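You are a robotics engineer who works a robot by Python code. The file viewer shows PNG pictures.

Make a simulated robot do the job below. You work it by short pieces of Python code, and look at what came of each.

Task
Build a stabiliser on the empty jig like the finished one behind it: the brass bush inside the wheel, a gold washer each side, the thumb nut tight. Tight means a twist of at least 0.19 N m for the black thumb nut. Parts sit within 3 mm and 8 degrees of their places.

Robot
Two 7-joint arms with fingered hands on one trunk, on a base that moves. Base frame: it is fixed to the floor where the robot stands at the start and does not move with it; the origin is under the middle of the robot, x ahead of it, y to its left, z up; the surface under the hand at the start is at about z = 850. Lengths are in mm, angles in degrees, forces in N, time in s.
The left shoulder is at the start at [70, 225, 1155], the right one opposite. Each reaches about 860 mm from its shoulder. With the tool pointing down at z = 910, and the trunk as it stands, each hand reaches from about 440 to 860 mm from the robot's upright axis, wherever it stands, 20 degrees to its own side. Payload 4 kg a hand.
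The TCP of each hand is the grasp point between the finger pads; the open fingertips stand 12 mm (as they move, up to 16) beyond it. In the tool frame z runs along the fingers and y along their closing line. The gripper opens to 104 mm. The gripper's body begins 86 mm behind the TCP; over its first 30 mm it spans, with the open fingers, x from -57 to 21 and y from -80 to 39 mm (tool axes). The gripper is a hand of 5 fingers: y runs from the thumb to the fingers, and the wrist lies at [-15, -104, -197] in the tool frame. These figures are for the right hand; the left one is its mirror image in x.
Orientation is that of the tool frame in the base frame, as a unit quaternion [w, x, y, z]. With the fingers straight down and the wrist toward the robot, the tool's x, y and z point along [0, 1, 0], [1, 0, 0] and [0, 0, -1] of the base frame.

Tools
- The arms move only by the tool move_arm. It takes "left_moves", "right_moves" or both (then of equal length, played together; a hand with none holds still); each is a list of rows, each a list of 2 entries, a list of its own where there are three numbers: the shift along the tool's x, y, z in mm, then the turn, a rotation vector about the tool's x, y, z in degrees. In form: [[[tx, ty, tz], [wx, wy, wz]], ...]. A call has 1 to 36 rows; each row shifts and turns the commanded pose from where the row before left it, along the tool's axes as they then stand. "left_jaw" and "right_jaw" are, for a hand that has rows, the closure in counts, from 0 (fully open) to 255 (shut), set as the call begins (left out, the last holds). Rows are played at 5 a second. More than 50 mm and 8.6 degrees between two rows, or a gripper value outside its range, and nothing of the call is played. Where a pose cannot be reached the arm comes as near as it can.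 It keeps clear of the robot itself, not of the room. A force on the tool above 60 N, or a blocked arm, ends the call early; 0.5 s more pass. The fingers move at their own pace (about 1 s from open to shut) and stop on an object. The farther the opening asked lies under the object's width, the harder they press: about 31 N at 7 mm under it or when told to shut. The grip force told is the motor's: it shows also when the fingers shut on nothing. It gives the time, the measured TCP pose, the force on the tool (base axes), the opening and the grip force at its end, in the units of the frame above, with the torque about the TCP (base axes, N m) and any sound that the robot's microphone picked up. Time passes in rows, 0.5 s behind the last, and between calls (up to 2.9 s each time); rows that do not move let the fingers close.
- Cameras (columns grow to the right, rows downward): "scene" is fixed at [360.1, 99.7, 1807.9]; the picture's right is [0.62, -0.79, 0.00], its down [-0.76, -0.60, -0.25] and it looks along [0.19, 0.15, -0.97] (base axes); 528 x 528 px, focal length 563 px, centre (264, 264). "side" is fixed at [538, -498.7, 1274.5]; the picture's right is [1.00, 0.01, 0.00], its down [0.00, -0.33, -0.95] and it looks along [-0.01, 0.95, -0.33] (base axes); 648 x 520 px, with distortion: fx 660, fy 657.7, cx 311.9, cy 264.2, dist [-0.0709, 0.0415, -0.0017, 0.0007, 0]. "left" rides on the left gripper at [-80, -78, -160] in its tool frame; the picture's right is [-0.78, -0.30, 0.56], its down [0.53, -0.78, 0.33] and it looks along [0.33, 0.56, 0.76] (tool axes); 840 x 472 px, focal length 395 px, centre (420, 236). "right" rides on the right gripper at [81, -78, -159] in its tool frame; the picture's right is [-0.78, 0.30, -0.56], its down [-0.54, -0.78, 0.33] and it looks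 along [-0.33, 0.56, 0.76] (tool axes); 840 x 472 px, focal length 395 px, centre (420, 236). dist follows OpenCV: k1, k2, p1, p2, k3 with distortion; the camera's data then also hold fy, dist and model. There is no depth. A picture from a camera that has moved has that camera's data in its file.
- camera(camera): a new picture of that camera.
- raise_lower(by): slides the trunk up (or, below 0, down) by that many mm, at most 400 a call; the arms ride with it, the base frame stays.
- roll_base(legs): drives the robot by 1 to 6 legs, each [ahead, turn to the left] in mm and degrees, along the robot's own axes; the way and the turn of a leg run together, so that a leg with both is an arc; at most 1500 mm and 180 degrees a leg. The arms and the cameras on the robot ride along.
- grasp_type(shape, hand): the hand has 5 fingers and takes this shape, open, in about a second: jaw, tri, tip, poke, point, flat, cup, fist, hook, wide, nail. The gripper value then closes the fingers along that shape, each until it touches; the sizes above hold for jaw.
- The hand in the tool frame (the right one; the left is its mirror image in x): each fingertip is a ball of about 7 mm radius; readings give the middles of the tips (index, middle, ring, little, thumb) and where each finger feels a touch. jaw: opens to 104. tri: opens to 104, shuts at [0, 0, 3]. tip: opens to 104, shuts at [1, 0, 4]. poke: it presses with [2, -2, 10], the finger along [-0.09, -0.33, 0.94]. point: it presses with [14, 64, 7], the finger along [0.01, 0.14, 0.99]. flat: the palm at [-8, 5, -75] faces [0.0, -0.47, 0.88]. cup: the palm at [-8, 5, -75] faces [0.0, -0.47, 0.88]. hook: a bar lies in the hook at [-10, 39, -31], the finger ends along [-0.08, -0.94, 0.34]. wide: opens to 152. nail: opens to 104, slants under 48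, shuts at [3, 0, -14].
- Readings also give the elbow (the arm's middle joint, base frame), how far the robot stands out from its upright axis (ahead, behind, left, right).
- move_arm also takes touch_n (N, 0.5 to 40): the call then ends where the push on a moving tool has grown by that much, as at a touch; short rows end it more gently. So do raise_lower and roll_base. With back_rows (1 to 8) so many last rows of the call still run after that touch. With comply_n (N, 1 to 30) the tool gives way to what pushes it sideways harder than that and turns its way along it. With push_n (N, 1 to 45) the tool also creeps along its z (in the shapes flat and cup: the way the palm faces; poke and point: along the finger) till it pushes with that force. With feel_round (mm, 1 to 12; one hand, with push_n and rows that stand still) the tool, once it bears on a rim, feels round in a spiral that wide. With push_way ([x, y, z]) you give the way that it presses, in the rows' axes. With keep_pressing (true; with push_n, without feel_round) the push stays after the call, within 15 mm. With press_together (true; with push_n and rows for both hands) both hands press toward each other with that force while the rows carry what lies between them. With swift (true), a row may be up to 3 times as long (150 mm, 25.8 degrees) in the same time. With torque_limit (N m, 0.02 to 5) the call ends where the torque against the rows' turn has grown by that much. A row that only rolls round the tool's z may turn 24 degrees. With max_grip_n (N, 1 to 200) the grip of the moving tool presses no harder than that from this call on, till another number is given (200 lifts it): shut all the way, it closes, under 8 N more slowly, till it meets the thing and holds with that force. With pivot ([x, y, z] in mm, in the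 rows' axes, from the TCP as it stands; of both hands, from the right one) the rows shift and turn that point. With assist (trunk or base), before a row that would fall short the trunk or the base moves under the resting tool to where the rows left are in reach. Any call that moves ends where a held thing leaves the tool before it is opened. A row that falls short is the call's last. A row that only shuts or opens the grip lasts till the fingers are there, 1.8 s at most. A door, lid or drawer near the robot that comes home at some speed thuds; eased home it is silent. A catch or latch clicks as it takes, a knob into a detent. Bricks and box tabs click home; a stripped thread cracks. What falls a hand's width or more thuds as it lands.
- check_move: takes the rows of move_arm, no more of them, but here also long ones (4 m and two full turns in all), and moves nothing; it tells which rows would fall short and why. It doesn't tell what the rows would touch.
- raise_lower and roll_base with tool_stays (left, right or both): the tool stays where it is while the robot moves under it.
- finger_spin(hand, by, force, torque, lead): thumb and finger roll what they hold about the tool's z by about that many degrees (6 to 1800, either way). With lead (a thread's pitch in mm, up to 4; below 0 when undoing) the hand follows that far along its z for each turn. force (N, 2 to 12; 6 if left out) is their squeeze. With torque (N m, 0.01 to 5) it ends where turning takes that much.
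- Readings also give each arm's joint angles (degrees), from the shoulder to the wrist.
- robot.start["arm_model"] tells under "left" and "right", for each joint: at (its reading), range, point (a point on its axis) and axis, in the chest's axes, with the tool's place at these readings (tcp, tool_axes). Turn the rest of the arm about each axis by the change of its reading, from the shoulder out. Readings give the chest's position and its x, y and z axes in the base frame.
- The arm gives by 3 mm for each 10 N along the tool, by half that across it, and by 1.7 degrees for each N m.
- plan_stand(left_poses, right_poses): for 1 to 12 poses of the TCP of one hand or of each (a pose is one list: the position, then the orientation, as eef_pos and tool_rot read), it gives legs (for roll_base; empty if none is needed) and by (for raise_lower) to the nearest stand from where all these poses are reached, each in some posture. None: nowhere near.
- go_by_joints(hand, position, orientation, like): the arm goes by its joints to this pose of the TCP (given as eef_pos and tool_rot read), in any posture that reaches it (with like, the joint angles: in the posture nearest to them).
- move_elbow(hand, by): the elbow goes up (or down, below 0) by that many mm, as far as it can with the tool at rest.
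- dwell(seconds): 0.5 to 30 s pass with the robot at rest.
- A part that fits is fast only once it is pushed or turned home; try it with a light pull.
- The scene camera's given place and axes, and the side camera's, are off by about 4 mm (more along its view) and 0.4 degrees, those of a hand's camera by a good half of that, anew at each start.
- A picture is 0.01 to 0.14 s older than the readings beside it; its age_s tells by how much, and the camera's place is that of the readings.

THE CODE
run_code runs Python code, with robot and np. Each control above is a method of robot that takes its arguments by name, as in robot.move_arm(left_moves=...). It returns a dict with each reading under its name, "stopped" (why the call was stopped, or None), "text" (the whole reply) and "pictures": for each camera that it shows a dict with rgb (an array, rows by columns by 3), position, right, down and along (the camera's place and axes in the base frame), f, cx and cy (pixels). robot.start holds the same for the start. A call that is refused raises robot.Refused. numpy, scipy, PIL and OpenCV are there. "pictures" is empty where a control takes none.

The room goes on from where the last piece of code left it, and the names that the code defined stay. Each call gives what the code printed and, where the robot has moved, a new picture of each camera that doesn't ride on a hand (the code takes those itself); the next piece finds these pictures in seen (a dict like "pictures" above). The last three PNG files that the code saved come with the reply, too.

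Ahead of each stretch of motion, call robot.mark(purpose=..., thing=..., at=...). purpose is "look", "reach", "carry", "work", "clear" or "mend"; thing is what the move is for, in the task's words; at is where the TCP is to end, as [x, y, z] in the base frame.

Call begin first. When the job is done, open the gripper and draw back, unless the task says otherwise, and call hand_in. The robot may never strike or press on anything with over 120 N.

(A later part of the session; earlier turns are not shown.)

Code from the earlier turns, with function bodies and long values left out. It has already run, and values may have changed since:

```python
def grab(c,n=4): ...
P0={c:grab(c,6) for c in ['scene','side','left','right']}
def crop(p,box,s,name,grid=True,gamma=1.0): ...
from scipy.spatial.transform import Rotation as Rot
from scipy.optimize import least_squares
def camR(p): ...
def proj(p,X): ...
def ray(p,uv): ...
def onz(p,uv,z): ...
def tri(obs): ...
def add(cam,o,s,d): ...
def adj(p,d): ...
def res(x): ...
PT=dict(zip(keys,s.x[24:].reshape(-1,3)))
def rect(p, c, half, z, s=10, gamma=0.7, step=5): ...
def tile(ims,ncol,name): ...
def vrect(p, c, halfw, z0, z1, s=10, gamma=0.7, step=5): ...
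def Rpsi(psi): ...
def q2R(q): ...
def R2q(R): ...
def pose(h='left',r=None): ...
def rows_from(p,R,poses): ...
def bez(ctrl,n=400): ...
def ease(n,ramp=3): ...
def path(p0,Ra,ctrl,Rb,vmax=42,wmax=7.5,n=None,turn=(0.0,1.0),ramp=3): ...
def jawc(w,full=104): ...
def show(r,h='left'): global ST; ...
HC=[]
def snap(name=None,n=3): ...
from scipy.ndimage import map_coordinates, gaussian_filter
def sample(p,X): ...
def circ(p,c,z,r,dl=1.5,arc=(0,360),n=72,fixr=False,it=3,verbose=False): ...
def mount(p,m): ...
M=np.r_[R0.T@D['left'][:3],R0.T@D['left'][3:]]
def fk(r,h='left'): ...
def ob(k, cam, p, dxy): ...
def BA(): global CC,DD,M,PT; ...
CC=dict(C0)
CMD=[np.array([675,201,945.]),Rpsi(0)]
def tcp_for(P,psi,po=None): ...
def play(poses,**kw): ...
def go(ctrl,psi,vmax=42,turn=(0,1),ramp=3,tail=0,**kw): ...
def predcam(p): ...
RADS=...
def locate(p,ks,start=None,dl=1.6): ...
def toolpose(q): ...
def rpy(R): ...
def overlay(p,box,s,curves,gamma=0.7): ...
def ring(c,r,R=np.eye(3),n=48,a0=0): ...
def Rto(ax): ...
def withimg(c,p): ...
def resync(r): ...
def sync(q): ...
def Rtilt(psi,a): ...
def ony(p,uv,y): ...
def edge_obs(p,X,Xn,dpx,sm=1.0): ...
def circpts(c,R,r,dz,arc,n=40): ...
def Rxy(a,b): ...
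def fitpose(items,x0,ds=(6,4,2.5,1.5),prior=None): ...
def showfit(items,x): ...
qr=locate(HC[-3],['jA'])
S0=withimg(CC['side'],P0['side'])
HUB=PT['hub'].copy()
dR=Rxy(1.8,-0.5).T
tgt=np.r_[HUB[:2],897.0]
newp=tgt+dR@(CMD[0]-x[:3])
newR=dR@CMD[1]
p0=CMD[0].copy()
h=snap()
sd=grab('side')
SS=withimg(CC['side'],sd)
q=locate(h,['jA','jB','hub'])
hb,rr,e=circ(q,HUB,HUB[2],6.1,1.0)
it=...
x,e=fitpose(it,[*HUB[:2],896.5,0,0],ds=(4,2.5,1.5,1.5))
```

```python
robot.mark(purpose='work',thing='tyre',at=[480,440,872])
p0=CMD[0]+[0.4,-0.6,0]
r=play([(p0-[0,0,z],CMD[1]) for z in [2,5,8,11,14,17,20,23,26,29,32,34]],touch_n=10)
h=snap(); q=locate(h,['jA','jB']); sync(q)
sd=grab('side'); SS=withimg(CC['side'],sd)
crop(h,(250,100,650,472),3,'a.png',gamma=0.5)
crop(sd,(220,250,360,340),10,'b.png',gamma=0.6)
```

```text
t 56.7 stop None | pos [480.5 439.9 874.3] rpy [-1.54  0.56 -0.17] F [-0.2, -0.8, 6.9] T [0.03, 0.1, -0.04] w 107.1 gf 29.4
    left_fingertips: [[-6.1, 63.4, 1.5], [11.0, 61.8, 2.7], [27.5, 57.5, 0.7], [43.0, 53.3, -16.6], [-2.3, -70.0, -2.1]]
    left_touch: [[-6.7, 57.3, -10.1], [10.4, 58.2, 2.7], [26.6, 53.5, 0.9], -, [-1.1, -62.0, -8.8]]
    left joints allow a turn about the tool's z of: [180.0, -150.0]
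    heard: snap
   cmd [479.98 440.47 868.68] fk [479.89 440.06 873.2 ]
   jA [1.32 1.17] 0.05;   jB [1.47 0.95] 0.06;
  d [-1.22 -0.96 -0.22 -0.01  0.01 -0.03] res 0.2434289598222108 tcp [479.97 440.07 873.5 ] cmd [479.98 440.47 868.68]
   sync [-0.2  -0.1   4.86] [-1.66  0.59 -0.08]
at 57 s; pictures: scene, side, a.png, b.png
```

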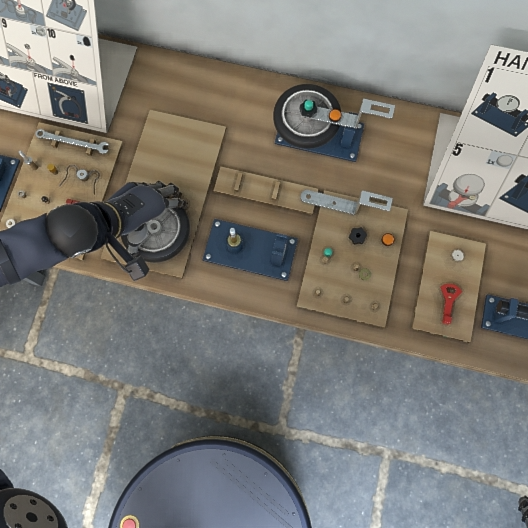

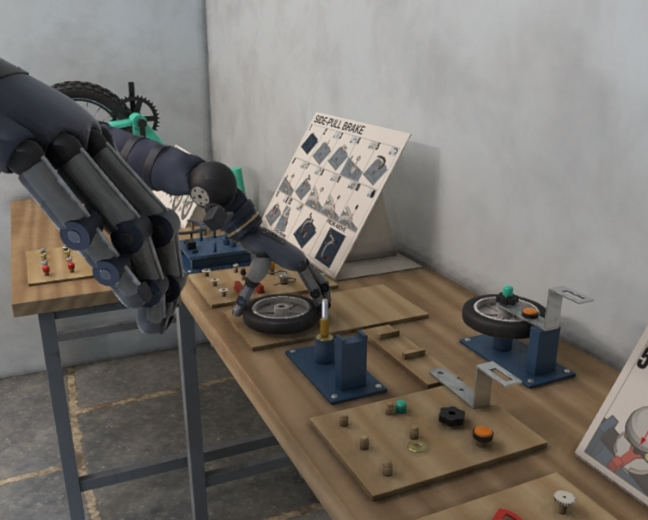

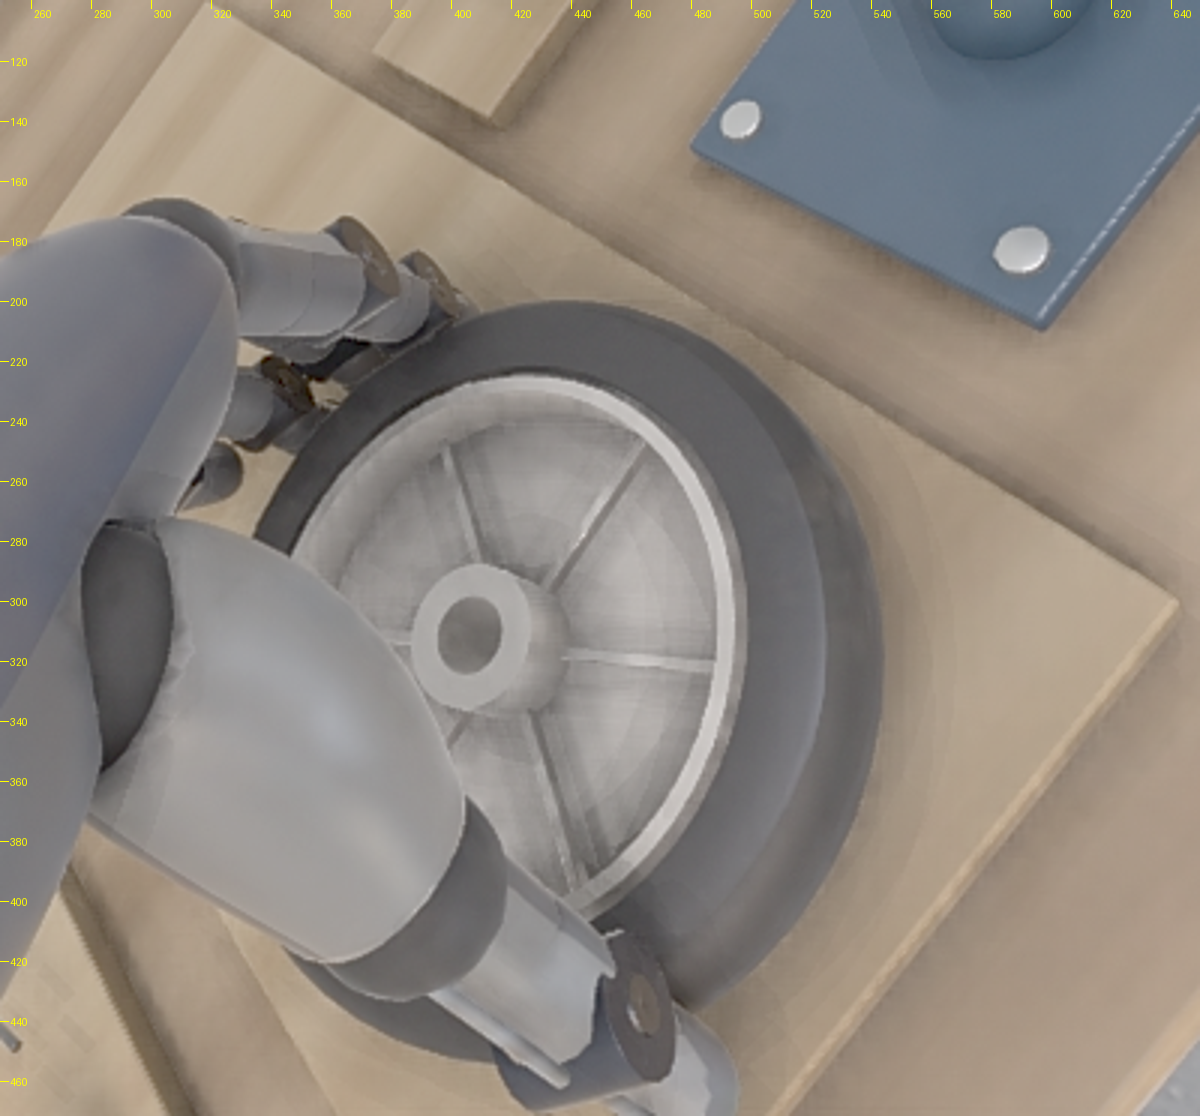

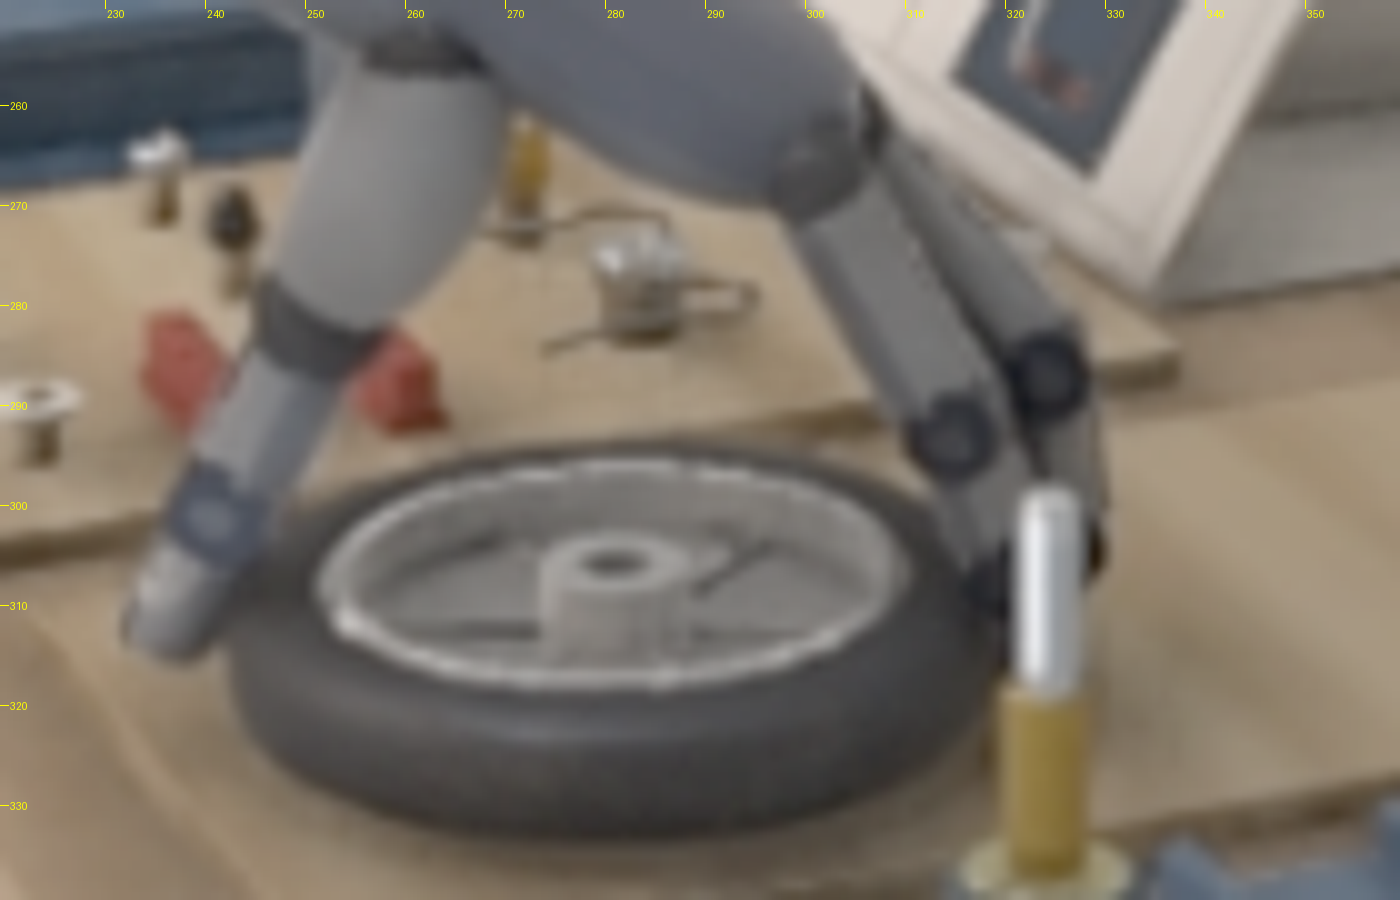

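```python
robot.mark(purpose='carry',thing='wheel',at=[546,314,907])
CMD[0][2]=870.0
p0=CMD[0].copy()
r=play([(p0+[0,0,z],CMD[1]) for z in (3,7,12,17,20)])
h=snap(); q=locate(h,['jA','jB']); sync(q)
sd=grab('side'); SS=withimg(CC['side'],sd)
crop(h,(250,100,650,472),3,'a.png',gamma=0.5)
crop(sd,(220,250,360,340),10,'b.png',gamma=0.6)
```

```text
t 58.1 stop None | pos [481.1 441.4 889.4] rpy [-1.7   0.73 -0.01] F [-0.2, -0.4, -1.6] T [0.03, 0.0, 0.0] w 107.1 gf 29.9
    left_fingertips: [[-6.1, 63.4, 1.5], [11.0, 61.8, 2.7], [27.5, 57.5, 0.7], [43.0, 53.3, -16.6], [-1.1, -69.9, -1.4]]
    left_touch: [[-6.9, 57.0, -10.5], [9.6, 58.2, 3.5], [26.4, 54.0, 1.3], -, [-1.0, -62.9, -8.8]]
    left joints allow a turn about the tool's z of: [180.0, -150.0]
   cmd [479.78 440.37 890.  ] fk [480.32 440.57 889.47]
   jA [1.45 1.61] 0.08;   jB [1.35 1.35] 0.03;
  d [-0.95 -1.38 -0.58 -0.01  0.01 -0.03] res 0.1351334940757738 tcp [480.84 440.74 889.96] cmd [479.78 440.37 890.  ]
   sync [ 0.47  0.59 -0.23] [-1.65  0.77 -0.15]
at 58 s; pictures: scene, side, a.png, b.png
```

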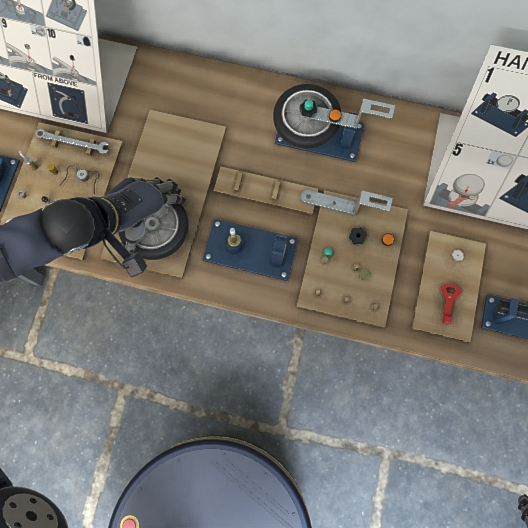

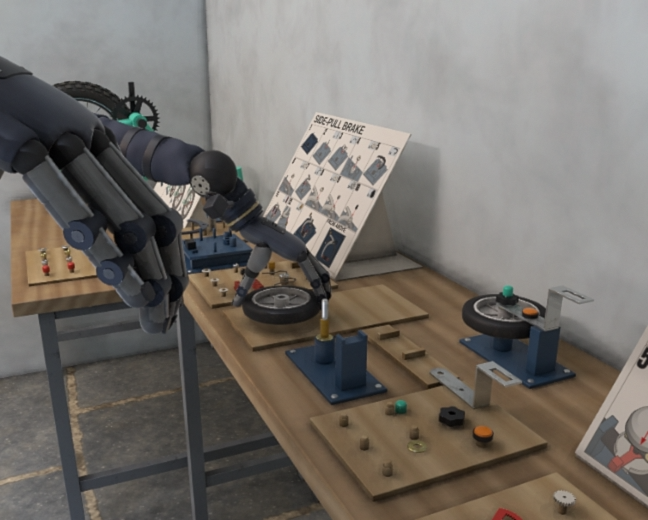

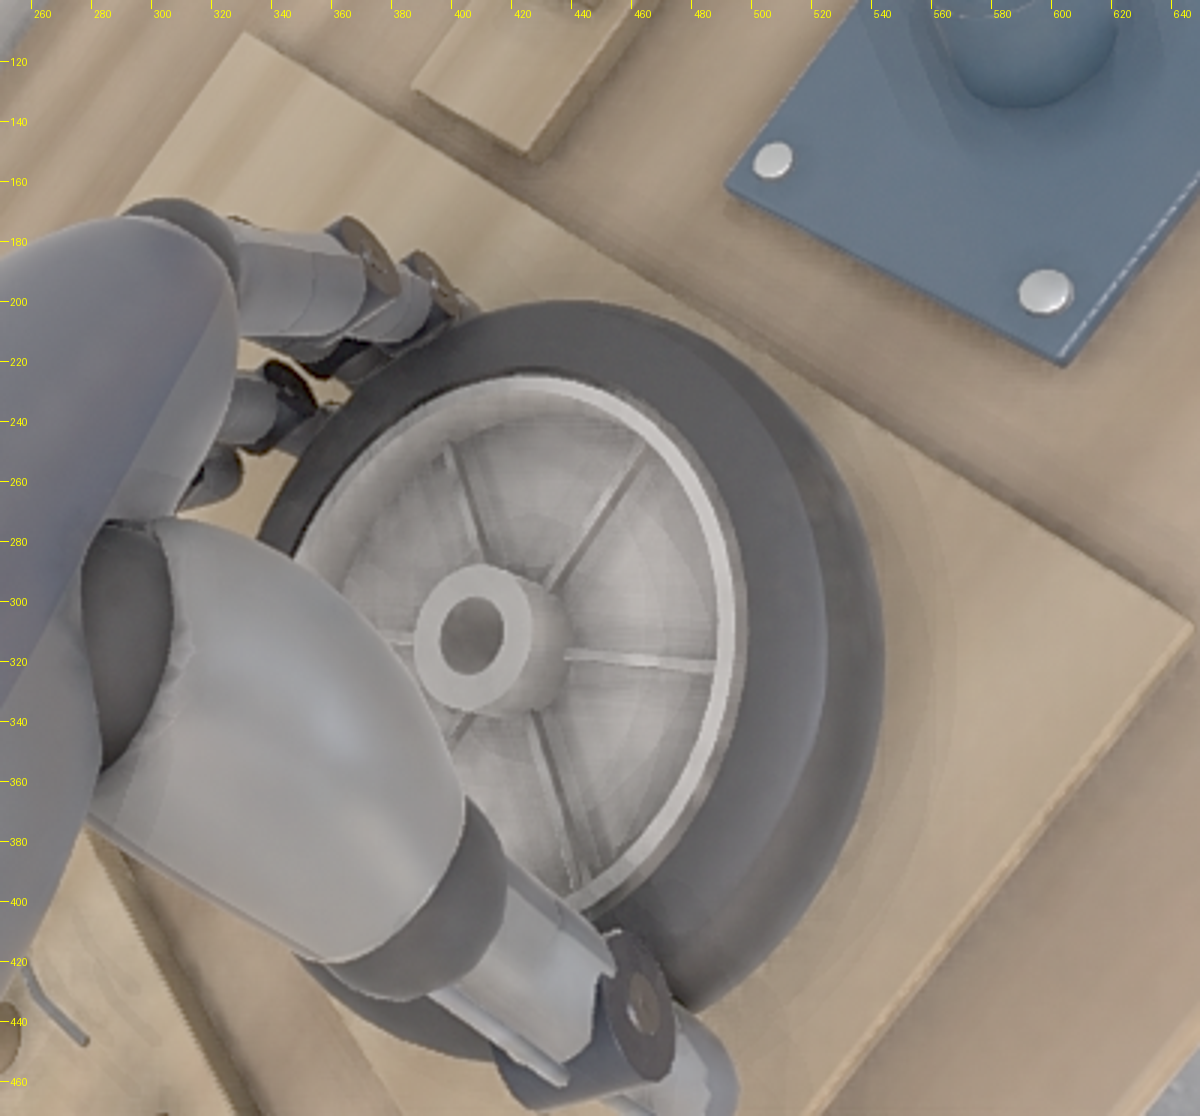

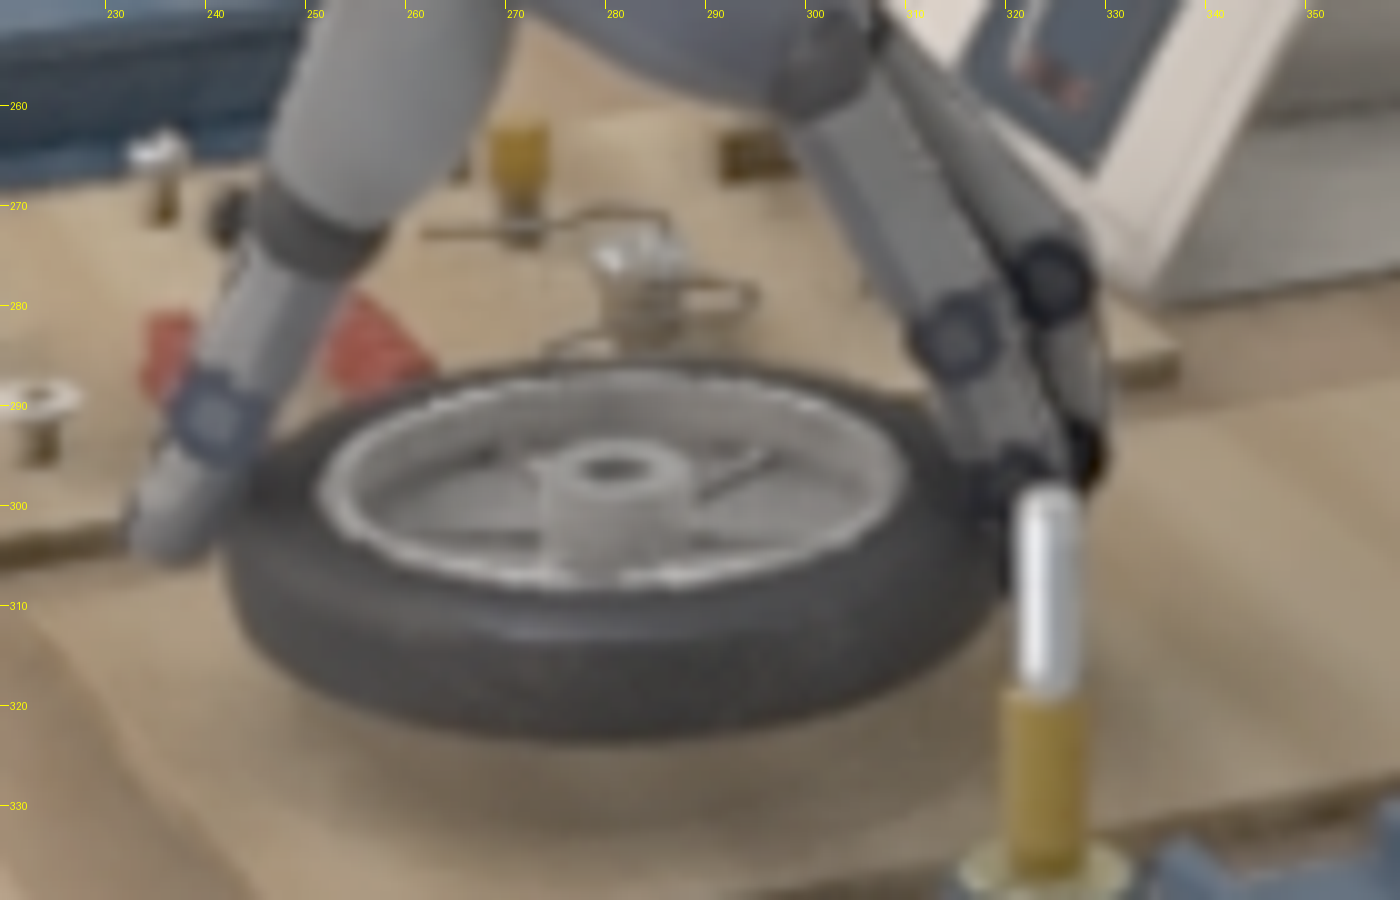

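```python
qs=locate(HC[-2],['jA','jB']); tps,tRs=toolpose(qs)
hb,rr,e=circ(qs,HUB,HUB[2],6.2,1.2); print(hb,rr); HT=tRs.T@(hb-tps); print('hub in tool (seated)',HT)
tp,tR=toolpose(q); hp=tp+tR@HT
it=[(q,6.2,0,(0,360),1),(q,11.5,0,(-60,150),1),(q,41.5,-0.6,(190,340),1),(q,44,-0.6,(190,340),1)]
its=[(qs,)+i[1:] for i in it]
for r0 in (41.5,44): print(circ(qs,hb,879,r0,1.0,arc=(190,340)))
hb2,rr,e=circ(q,hp,hp[2]-0.4,6.2,1.0); print(hp,hb2,rr)
BT=np.array([544.67,317.71,942.8])
newp=CMD[0]+np.r_[BT[:2],975]-hb2
p0=CMD[0].copy()
r=go([p0+[0,0,45],p0+[8,-15,92],newp+[-15,30,14],newp],CMD[1],vmax=26)
h=snap(); q=locate(h,['jB','jC','jD']); sync(q)
sd=grab('side'); SS=withimg(CC['side'],sd)
crop(h,(300,100,750,472),3,'a.png',gamma=0.5)
crop(sd,(260,240,400,360),9,'b.png',gamma=0.6)
```

```text
jA [1.32 1.17] 0.05;   jB [1.47 0.95] 0.06;
  d [-1.22 -0.96 -0.22 -0.01  0.01 -0.03] res 0.2434289598222108 tcp [479.97 440.07 873.5 ] cmd [480.25 440.96 889.77]
[478.55 444.68 879.62] 6.231551637820511
hub in tool (seated) [ 4.13 -1.3  -6.19]
(array([478.35, 444.54, 879.  ]), np.float64(41.939042375358596), 0.024434159934235325)
(array([478.44, 444.65, 879.  ]), np.float64(44.651870863102026), 0.028578563993739106)
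[479.05 445.27 895.85] [478.96 445.15 895.45] 6.19591084831368
t 60.6 stop None | pos [546.1 312.5 970.5] rpy [-1.7   0.73 -0.01] F [-0.7, 0.4, -1.3] T [-0.02, -0.01, -0.05] w 106.6 gf 29.4
    left_fingertips: [[-6.1, 63.4, 1.5], [11.3, 62.7, 3.7], [27.5, 57.5, 0.7], [43.0, 53.3, -16.6], [-1.1, -69.9, -1.4]]
    left_touch: [[-7.5, 57.3, -9.7], [10.4, 57.5, 4.2], [26.6, 54.2, 1.2], -, [-0.8, -63.4, -8.1]]
    left joints allow a turn about the tool's z of: [190.0, -140.0]
   cmd [545.96 313.52 969.32] fk [546.75 312.44 969.27]
   jB [0.15 0.65] 0.15;   jC [ 0.61 -0.58] 0.18;   jD [-0.81  0.25] 0.08;
  d [ 0.33 -0.05 -0.97 -0.02 -0.    0.14] res 1.2023321360094315 tcp [546.22 313.96 967.77] cmd [545.96 313.52 969.32]
   sync [-0.54  0.67 -1.84] [-1.78  0.72  0.11]
at 61 s; pictures: scene, side, a.png, b.png
```

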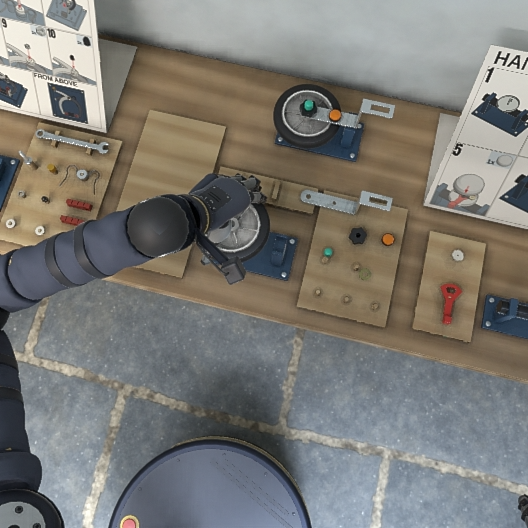

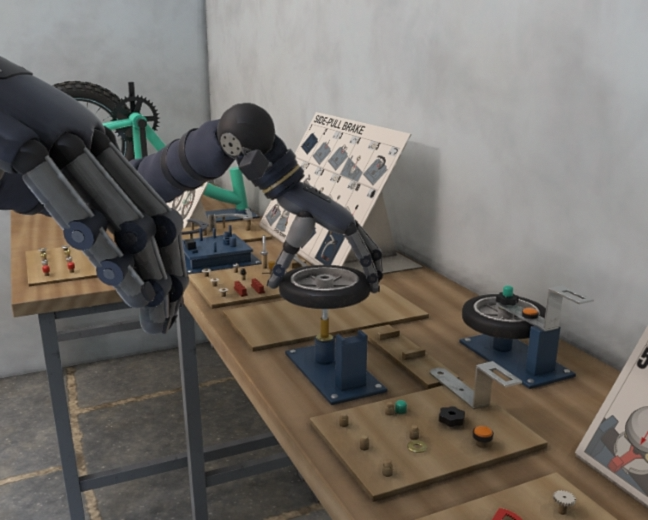

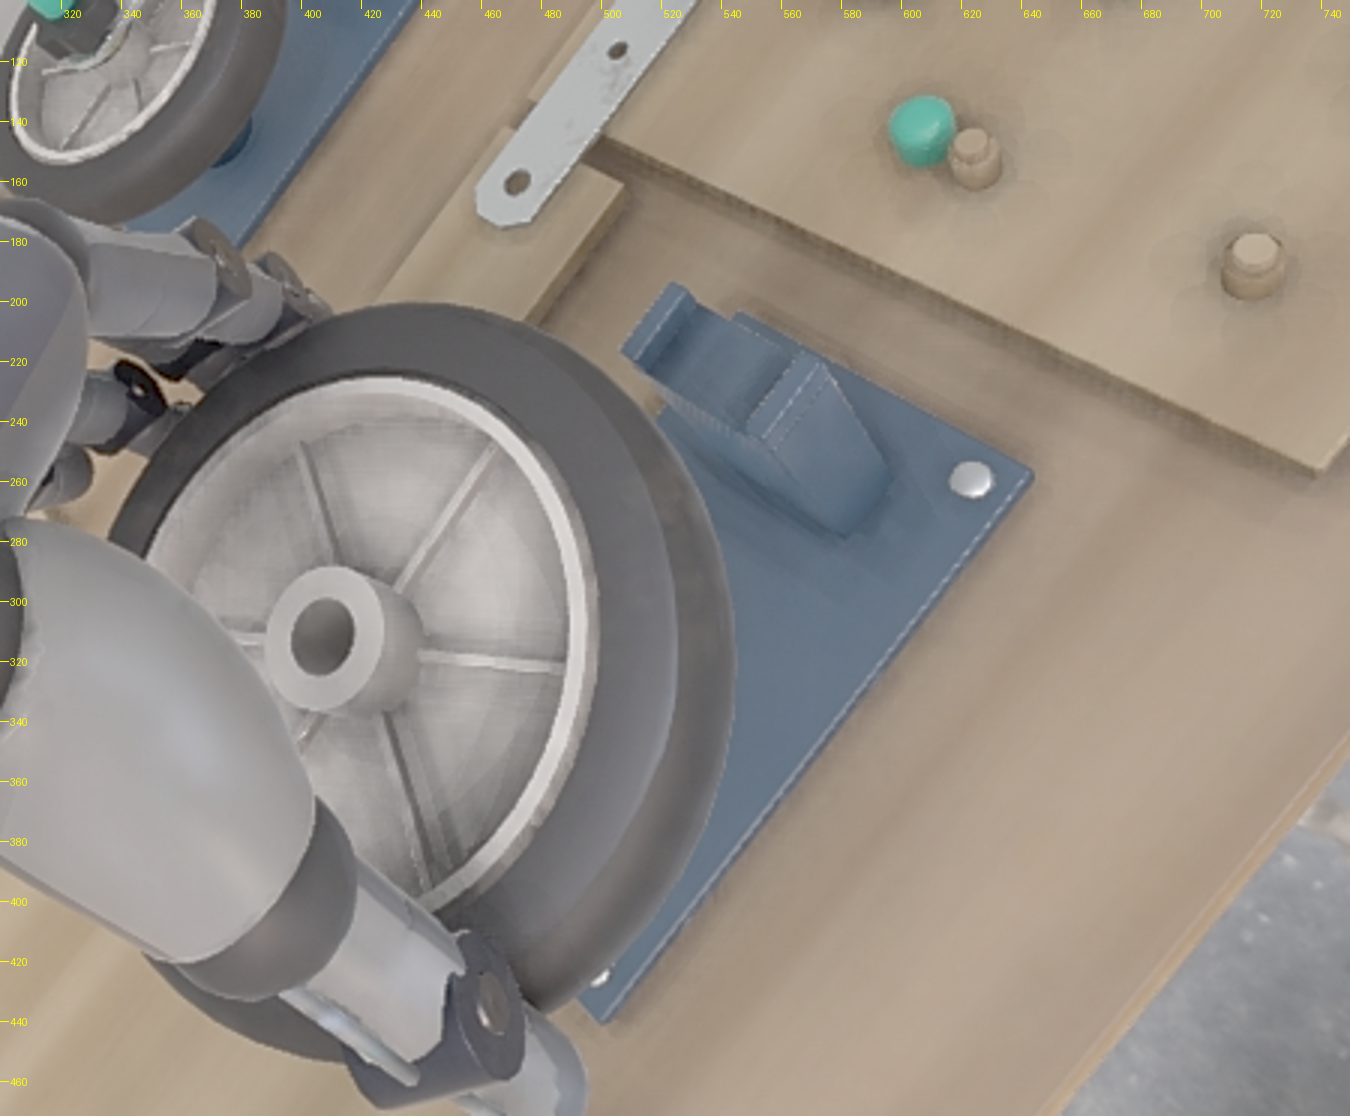

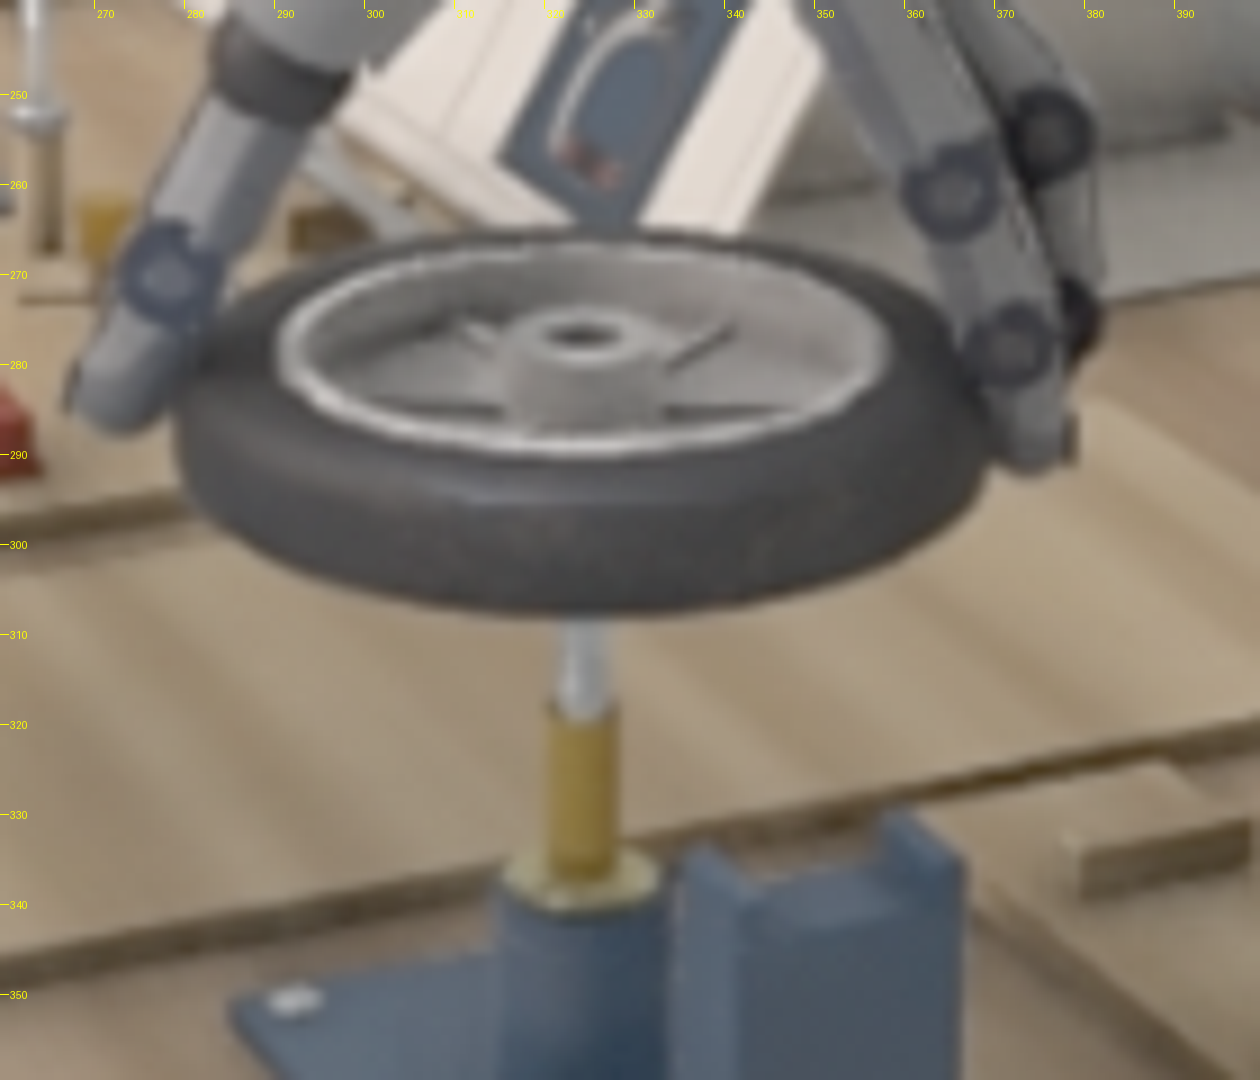

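```python
RADS['brB']=4.5
q=locate(h,['jD','brS','brB','nut','w2','p1','p3']); sync(q)
tp,tR=toolpose(q); hp=tp+tR@HT
hb,rr,e=circ(q,hp,hp[2]-0.5,6.2,1.0); print(hb,rr,'bolt',BT)
print('tri',tri([(q,proj(q,hb)),(SS,(260+582/9-.4,240+336/9))]))
hp=hb
it=[(q,6.23,0,(0,360),1),(q,11.5,0,(-60,150),1),(q,41.94,-0.6,(190,340),1),(q,44.65,-0.6,(190,380),1)]
print(fitpose(it,[*hb,0,0],ds=(2,1.5,1.5)))
it=[(qs,)+i[1:] for i in it]; print(fitpose(it,[478.55,444.68,879.62,0,0],ds=(2,1.5,1.5)))
```

```text
jD [-0.81  0.25] 0.08;   brS [-1.14  0.62] 0.16;   brB [-1.38  0.25] 0.15;   nut [-1.16  0.77] 0.09;   w2 [-0.8   0.59] 0.16;   p1 [-0.5   0.14] 0.07;   p3 [-0.29  0.14] 0.08;
  d [ 0.44 -0.06  0.28  0.01 -0.05 -0.1 ] res 0.7365478680748083 tcp [546.32 313.96 969.02] cmd [545.43 314.19 967.47]
   sync [ 0.58 -0.26  1.36] [-1.75  0.67 -0.13]
[544.47 318.06 974.41] 6.172262832615238 bolt [544.67 317.71 942.8 ]
tri [544.12 317.83 974.66]
(array([544.56, 318.16, 974.11,  -0.39,  -0.19]), 0.1110911913284621)
(array([478.5 , 444.61, 879.71,   0.25,  -0.26]), 0.1026514408128088)
at 61 s; pictures: none, as the robot has not moved
```

```python
dR=Rxy(0.5,0); piv=np.array([544.4,317.75,949.1])
p0=np.r_[BT[:2],949.1]+dR@(CMD[0]-piv); R1=dR@CMD[1]
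r=play([(p0-[0,0,z],R1) for z in [2,5,8,12,17,22,27,30,32,34,36,39,43,48,53,57,60,62,64]],touch_n=3.5)
h=snap(); q=locate(h,['jD','brS','brB','p1']); sync(q)
sd=grab('side'); SS=withimg(CC['side'],sd)
crop(h,(300,180,600,472),4,'a.png',gamma=0.5)
crop(sd,(260,260,400,380),9,'b.png',gamma=0.6)
```

```text
t 63.7 stop stopped in row 13 (left hand): the force on the tool changed by as much as was asked; the commanded pose now lies on the row's line, as far along as the tool got | pos [545.9 312.1 935.7] rpy [-1.22  0.41 -0.  ] F [0.7, 0.1, -1.1] T [-0.01, -0.03, -0.01] w 106.9 gf 29.9
    left_fingertips: [[-6.0, 61.4, 0.9], [11.3, 62.7, 3.7], [27.5, 57.5, 0.7], [43.0, 53.3, -16.6], [-1.4, -69.8, -2.4]]
    left_touch: [[-7.4, 56.2, -10.2], [10.5, 58.0, 3.2], [25.1, 53.9, 1.0], -, [-0.7, -62.9, -7.3]]
    left joints allow a turn about the tool's z of: [190.0, -140.0]
    stopped in row 13 (left hand): the force on the tool changed by as much as was asked; the commanded pose now lies on the row's line, as far along as the tool got
   cmd [546.28 313.71 904.8 ] fk [546.93 311.27 935.46]
   jD [ 1.44 -0.39] 0.05;   brS [ 1.44 -0.04] 0.11;   brB [ 1.31 -0.2 ] 0.15;   p1 [0.12 0.21] 0.04;
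  d [-0.6   0.11 -0.32 -0.02  0.04  0.03] res 1.459507909591423 tcp [546.29 313.34 935.57] cmd [546.28 313.71 904.8 ]
   sync [ 0.28 -0.83 30.67] [-1.45  0.41 -0.02]
at 64 s; pictures: scene, side, a.png, b.png
```

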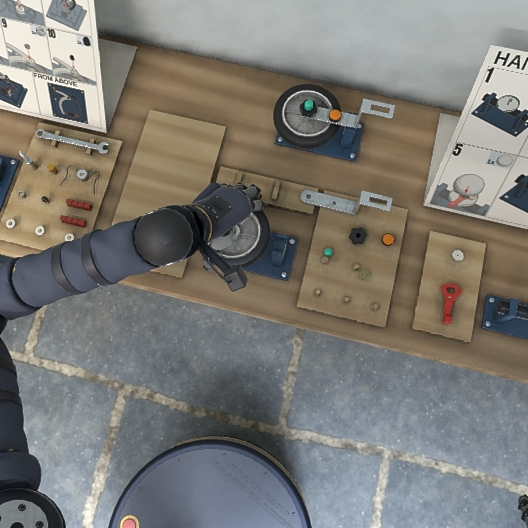

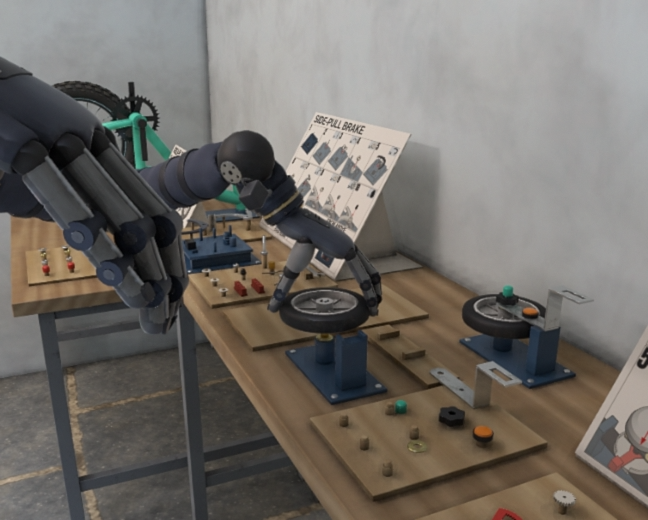

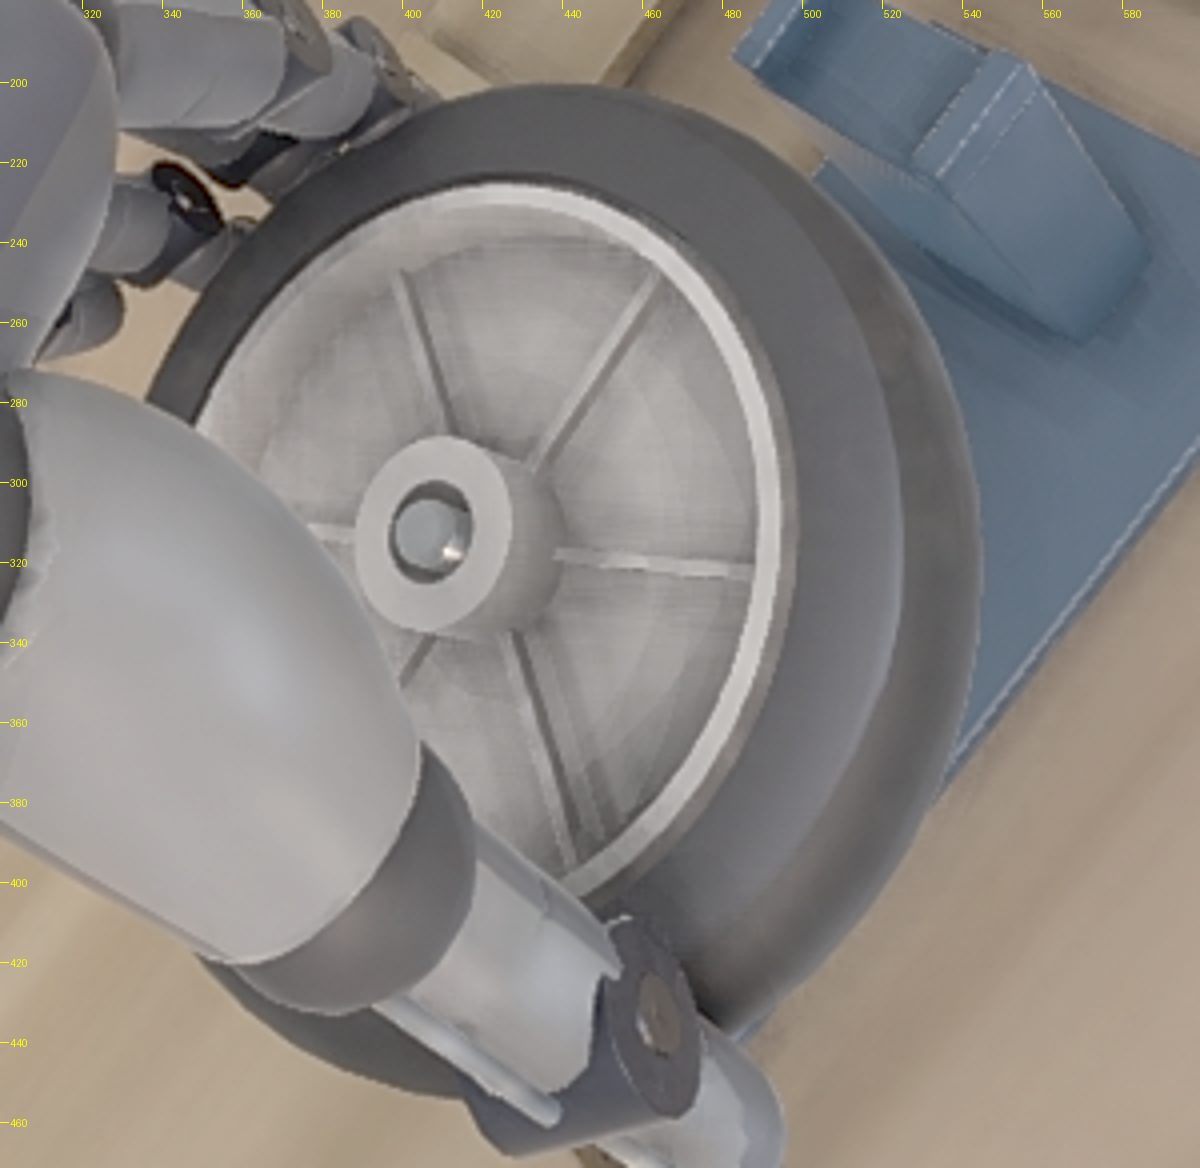

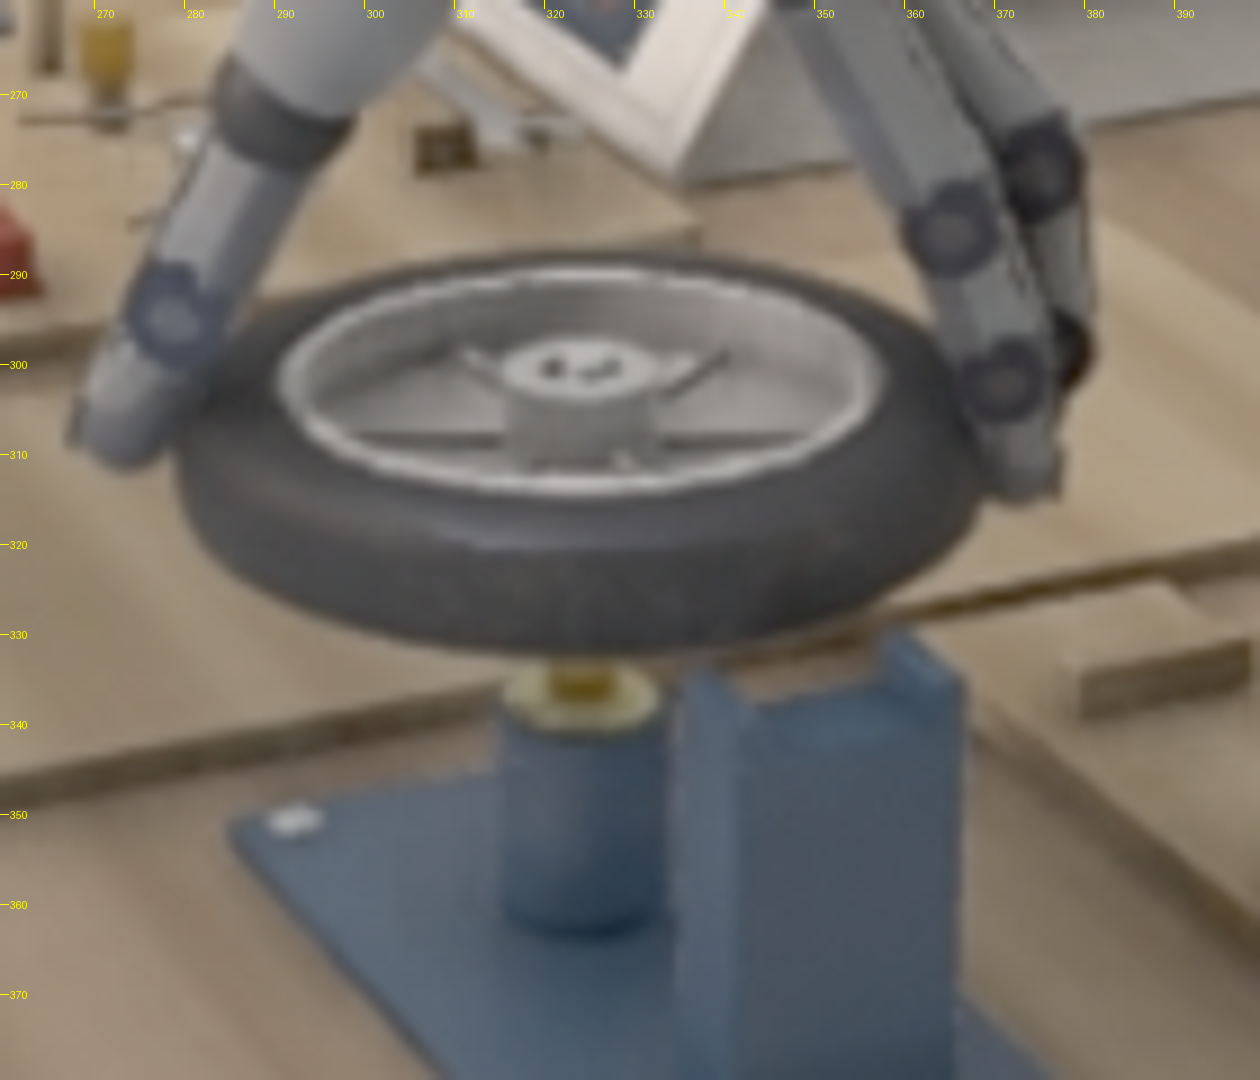

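```python
q=locate(h,['jD','brS','brB']); tp,tR=toolpose(q); hp=tp+tR@HT
for dz in (-0.9,-0.5,-0.1):
    hb,rr,e=circ(q,hp,hp[2]+dz,6.2,1.0); hb2,rr2,e=circ(q,hp,hp[2]+dz,11.5,1.0,arc=(-60,150)); print(hb,rr,hb2,rr2)
b0=onz(q,(300+423/4,180+534/4),942.8)
bt,rr,e=circ(q,b0,942.8,3.2,0.5,arc=(-60,150),fixr=True); print('bolt',b0,bt,e)
print('tri hub',tri([(q,proj(q,hb)),(SS,(260+581/9-.4,260+369/9))]))
overlay(q,(385,285,435,340),20,[(ring(bt,3.2),'lime'),(ring(hb,6.2),'red')],0.8).save('a.png')
```

```text
jD [ 1.44 -0.39] 0.05;   brS [ 1.44 -0.04] 0.11;   brB [ 1.31 -0.2 ] 0.15;
  d [-1.3   0.32 -0.04  0.01  0.01 -0.04] res 0.1663691589580765 tcp [545.59 313.55 935.85] cmd [546.56 312.88 935.47]
[544.34 317.44 941.02] 6.18664765657171 [544.37 317.29 941.02] 11.57973680940266
[544.14 317.23 941.42] 6.170537077123853 [544.16 317.08 941.42] 11.55381413124855
[543.94 317.01 941.82] 6.1553993606229405 [543.96 316.86 941.82] 11.525400586300806
numpy/_core/fromnumeric.py:3860: RuntimeWarning: Mean of empty slice.
  return _methods._mean(a, axis=axis, dtype=dtype,
numpy/_core/_methods.py:144: RuntimeWarning: invalid value encountered in scalar divide
  ret = ret.dtype.type(ret / rcount)
Traceback (most recent call last):
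  File "code46", line 6, in <module>
    bt,rr,e=circ(q,b0,942.8,3.2,0.5,arc=(-60,150),fixr=True); print('bolt',b0,bt,e)
            ~~~~^^^^^^^^^^^^^^^^^^^^^^^^^^^^^^^^^^^^^^^^^^^^
  File "code10", line 18, in circ
    s=least_squares(f,np.r_[c,r],loss='cauchy',f_scale=0.15); c=s.x[:2]; r=r if fixr else s.x[2]
ValueError: Residuals are not finite in the initial point.
at 64 s; pictures: none, as the robot has not moved
```

```python
hb,rr,e=circ(q,hp,941.1,6.2,1.0)
print(hb,b0,BT,'tri hub',tri([(q,proj(q,hb)),(SS,(260+581/9-.4,260+369/9))]))
overlay(q,(385,288,430,335),20,[(ring(BT,3.2),'lime'),(ring(BT-[0,0,1],4),'lime'),(ring(hb,6.2),'red')],0.9).save('a.png')
```

```text
[544.3 317.4 941.1] [543.68 317.53 942.8 ] [544.67 317.71 942.8 ] tri hub [544.14 317.36 941.  ]
at 64 s; pictures: a.png
```

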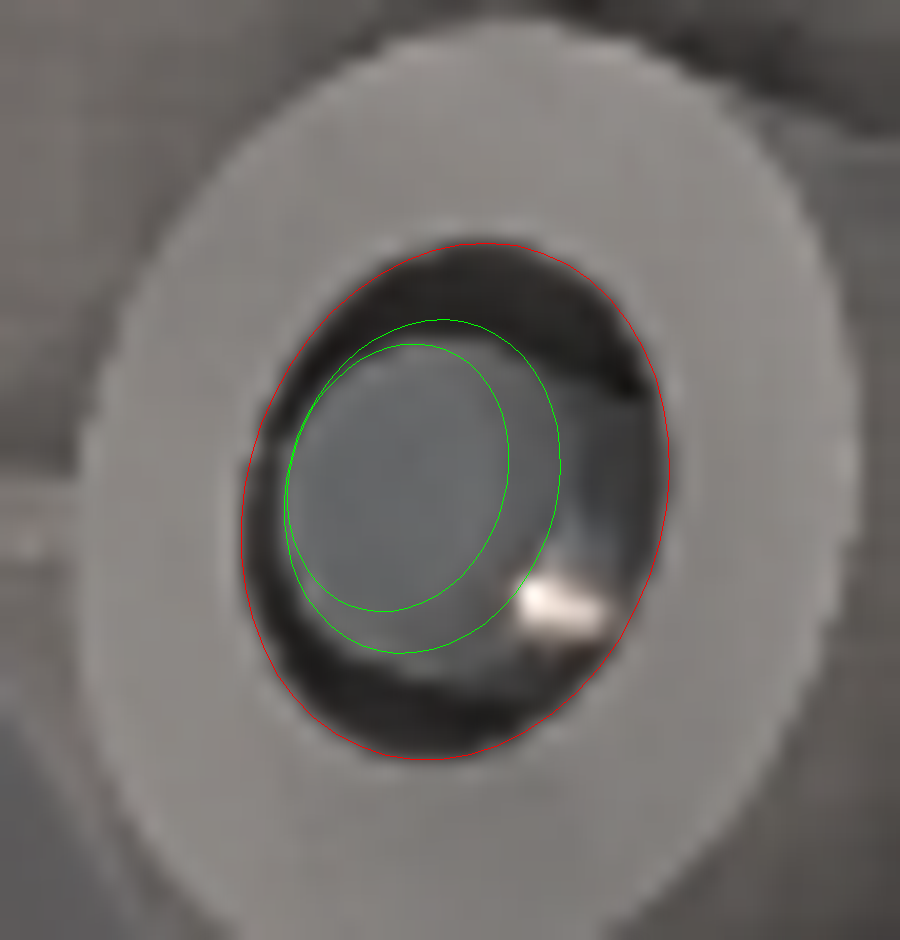

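```python
sync(q)
p0=CMD[0]+[0.2,0.7,0]
r=play([(p0-[0,0,z],CMD[1]) for z in [0,0.5,1.5,3,6,10,14,18,22,25,27,29,31]],touch_n=4)
h=snap(); q=locate(h,['jD','brS','brB']); sync(q)
sd=grab('side'); SS=withimg(CC['side'],sd)
crop(h,(300,180,600,472),4,'a.png',gamma=0.5)
crop(sd,(260,260,400,380),9,'b.png',gamma=0.6)
```

```text
sync [-0.51  0.18  0.36] [-1.43  0.38 -0.09]
t 65.2 stop stopped in row 5 (left hand): the force on the tool changed by as much as was asked; the commanded pose now lies on the row's line, as far along as the tool got | pos [545.9 313.4 935.4] rpy [-1.22  0.24 -0.16] F [0.3, -0.1, 0.0] T [-0.02, 0.0, 0.0] w 106.9 gf 29.4
    left_fingertips: [[-6.0, 61.4, 0.9], [11.3, 62.7, 3.7], [27.5, 57.5, 0.7], [43.0, 53.3, -16.6], [-1.4, -69.8, -2.4]]
    left_touch: [[-7.3, 55.7, -9.9], [9.7, 58.6, 4.0], [25.5, 53.8, 0.7], -, [-0.9, -63.5, -7.9]]
    left joints allow a turn about the tool's z of: [190.0, -140.0]
    stopped in row 5 (left hand): the force on the tool changed by as much as was asked; the commanded pose now lies on the row's line, as far along as the tool got
   cmd [546.25 313.76 904.83] fk [546.6  312.53 935.18]
   jD [ 1.41 -0.43] 0.05;   brS [ 1.53 -0.1 ] 0.11;   brB [ 1.19 -0.27] 0.11;
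  d [-1.27  0.35 -0.04  0.01  0.01 -0.04] res 0.21549877856500643 tcp [545.12 314.09 935.64] cmd [546.25 313.76 904.83]
   sync [-0.6  -0.08 30.86] [-1.4   0.34 -0.09]
at 65 s; pictures: scene, side, a.png, b.png
```

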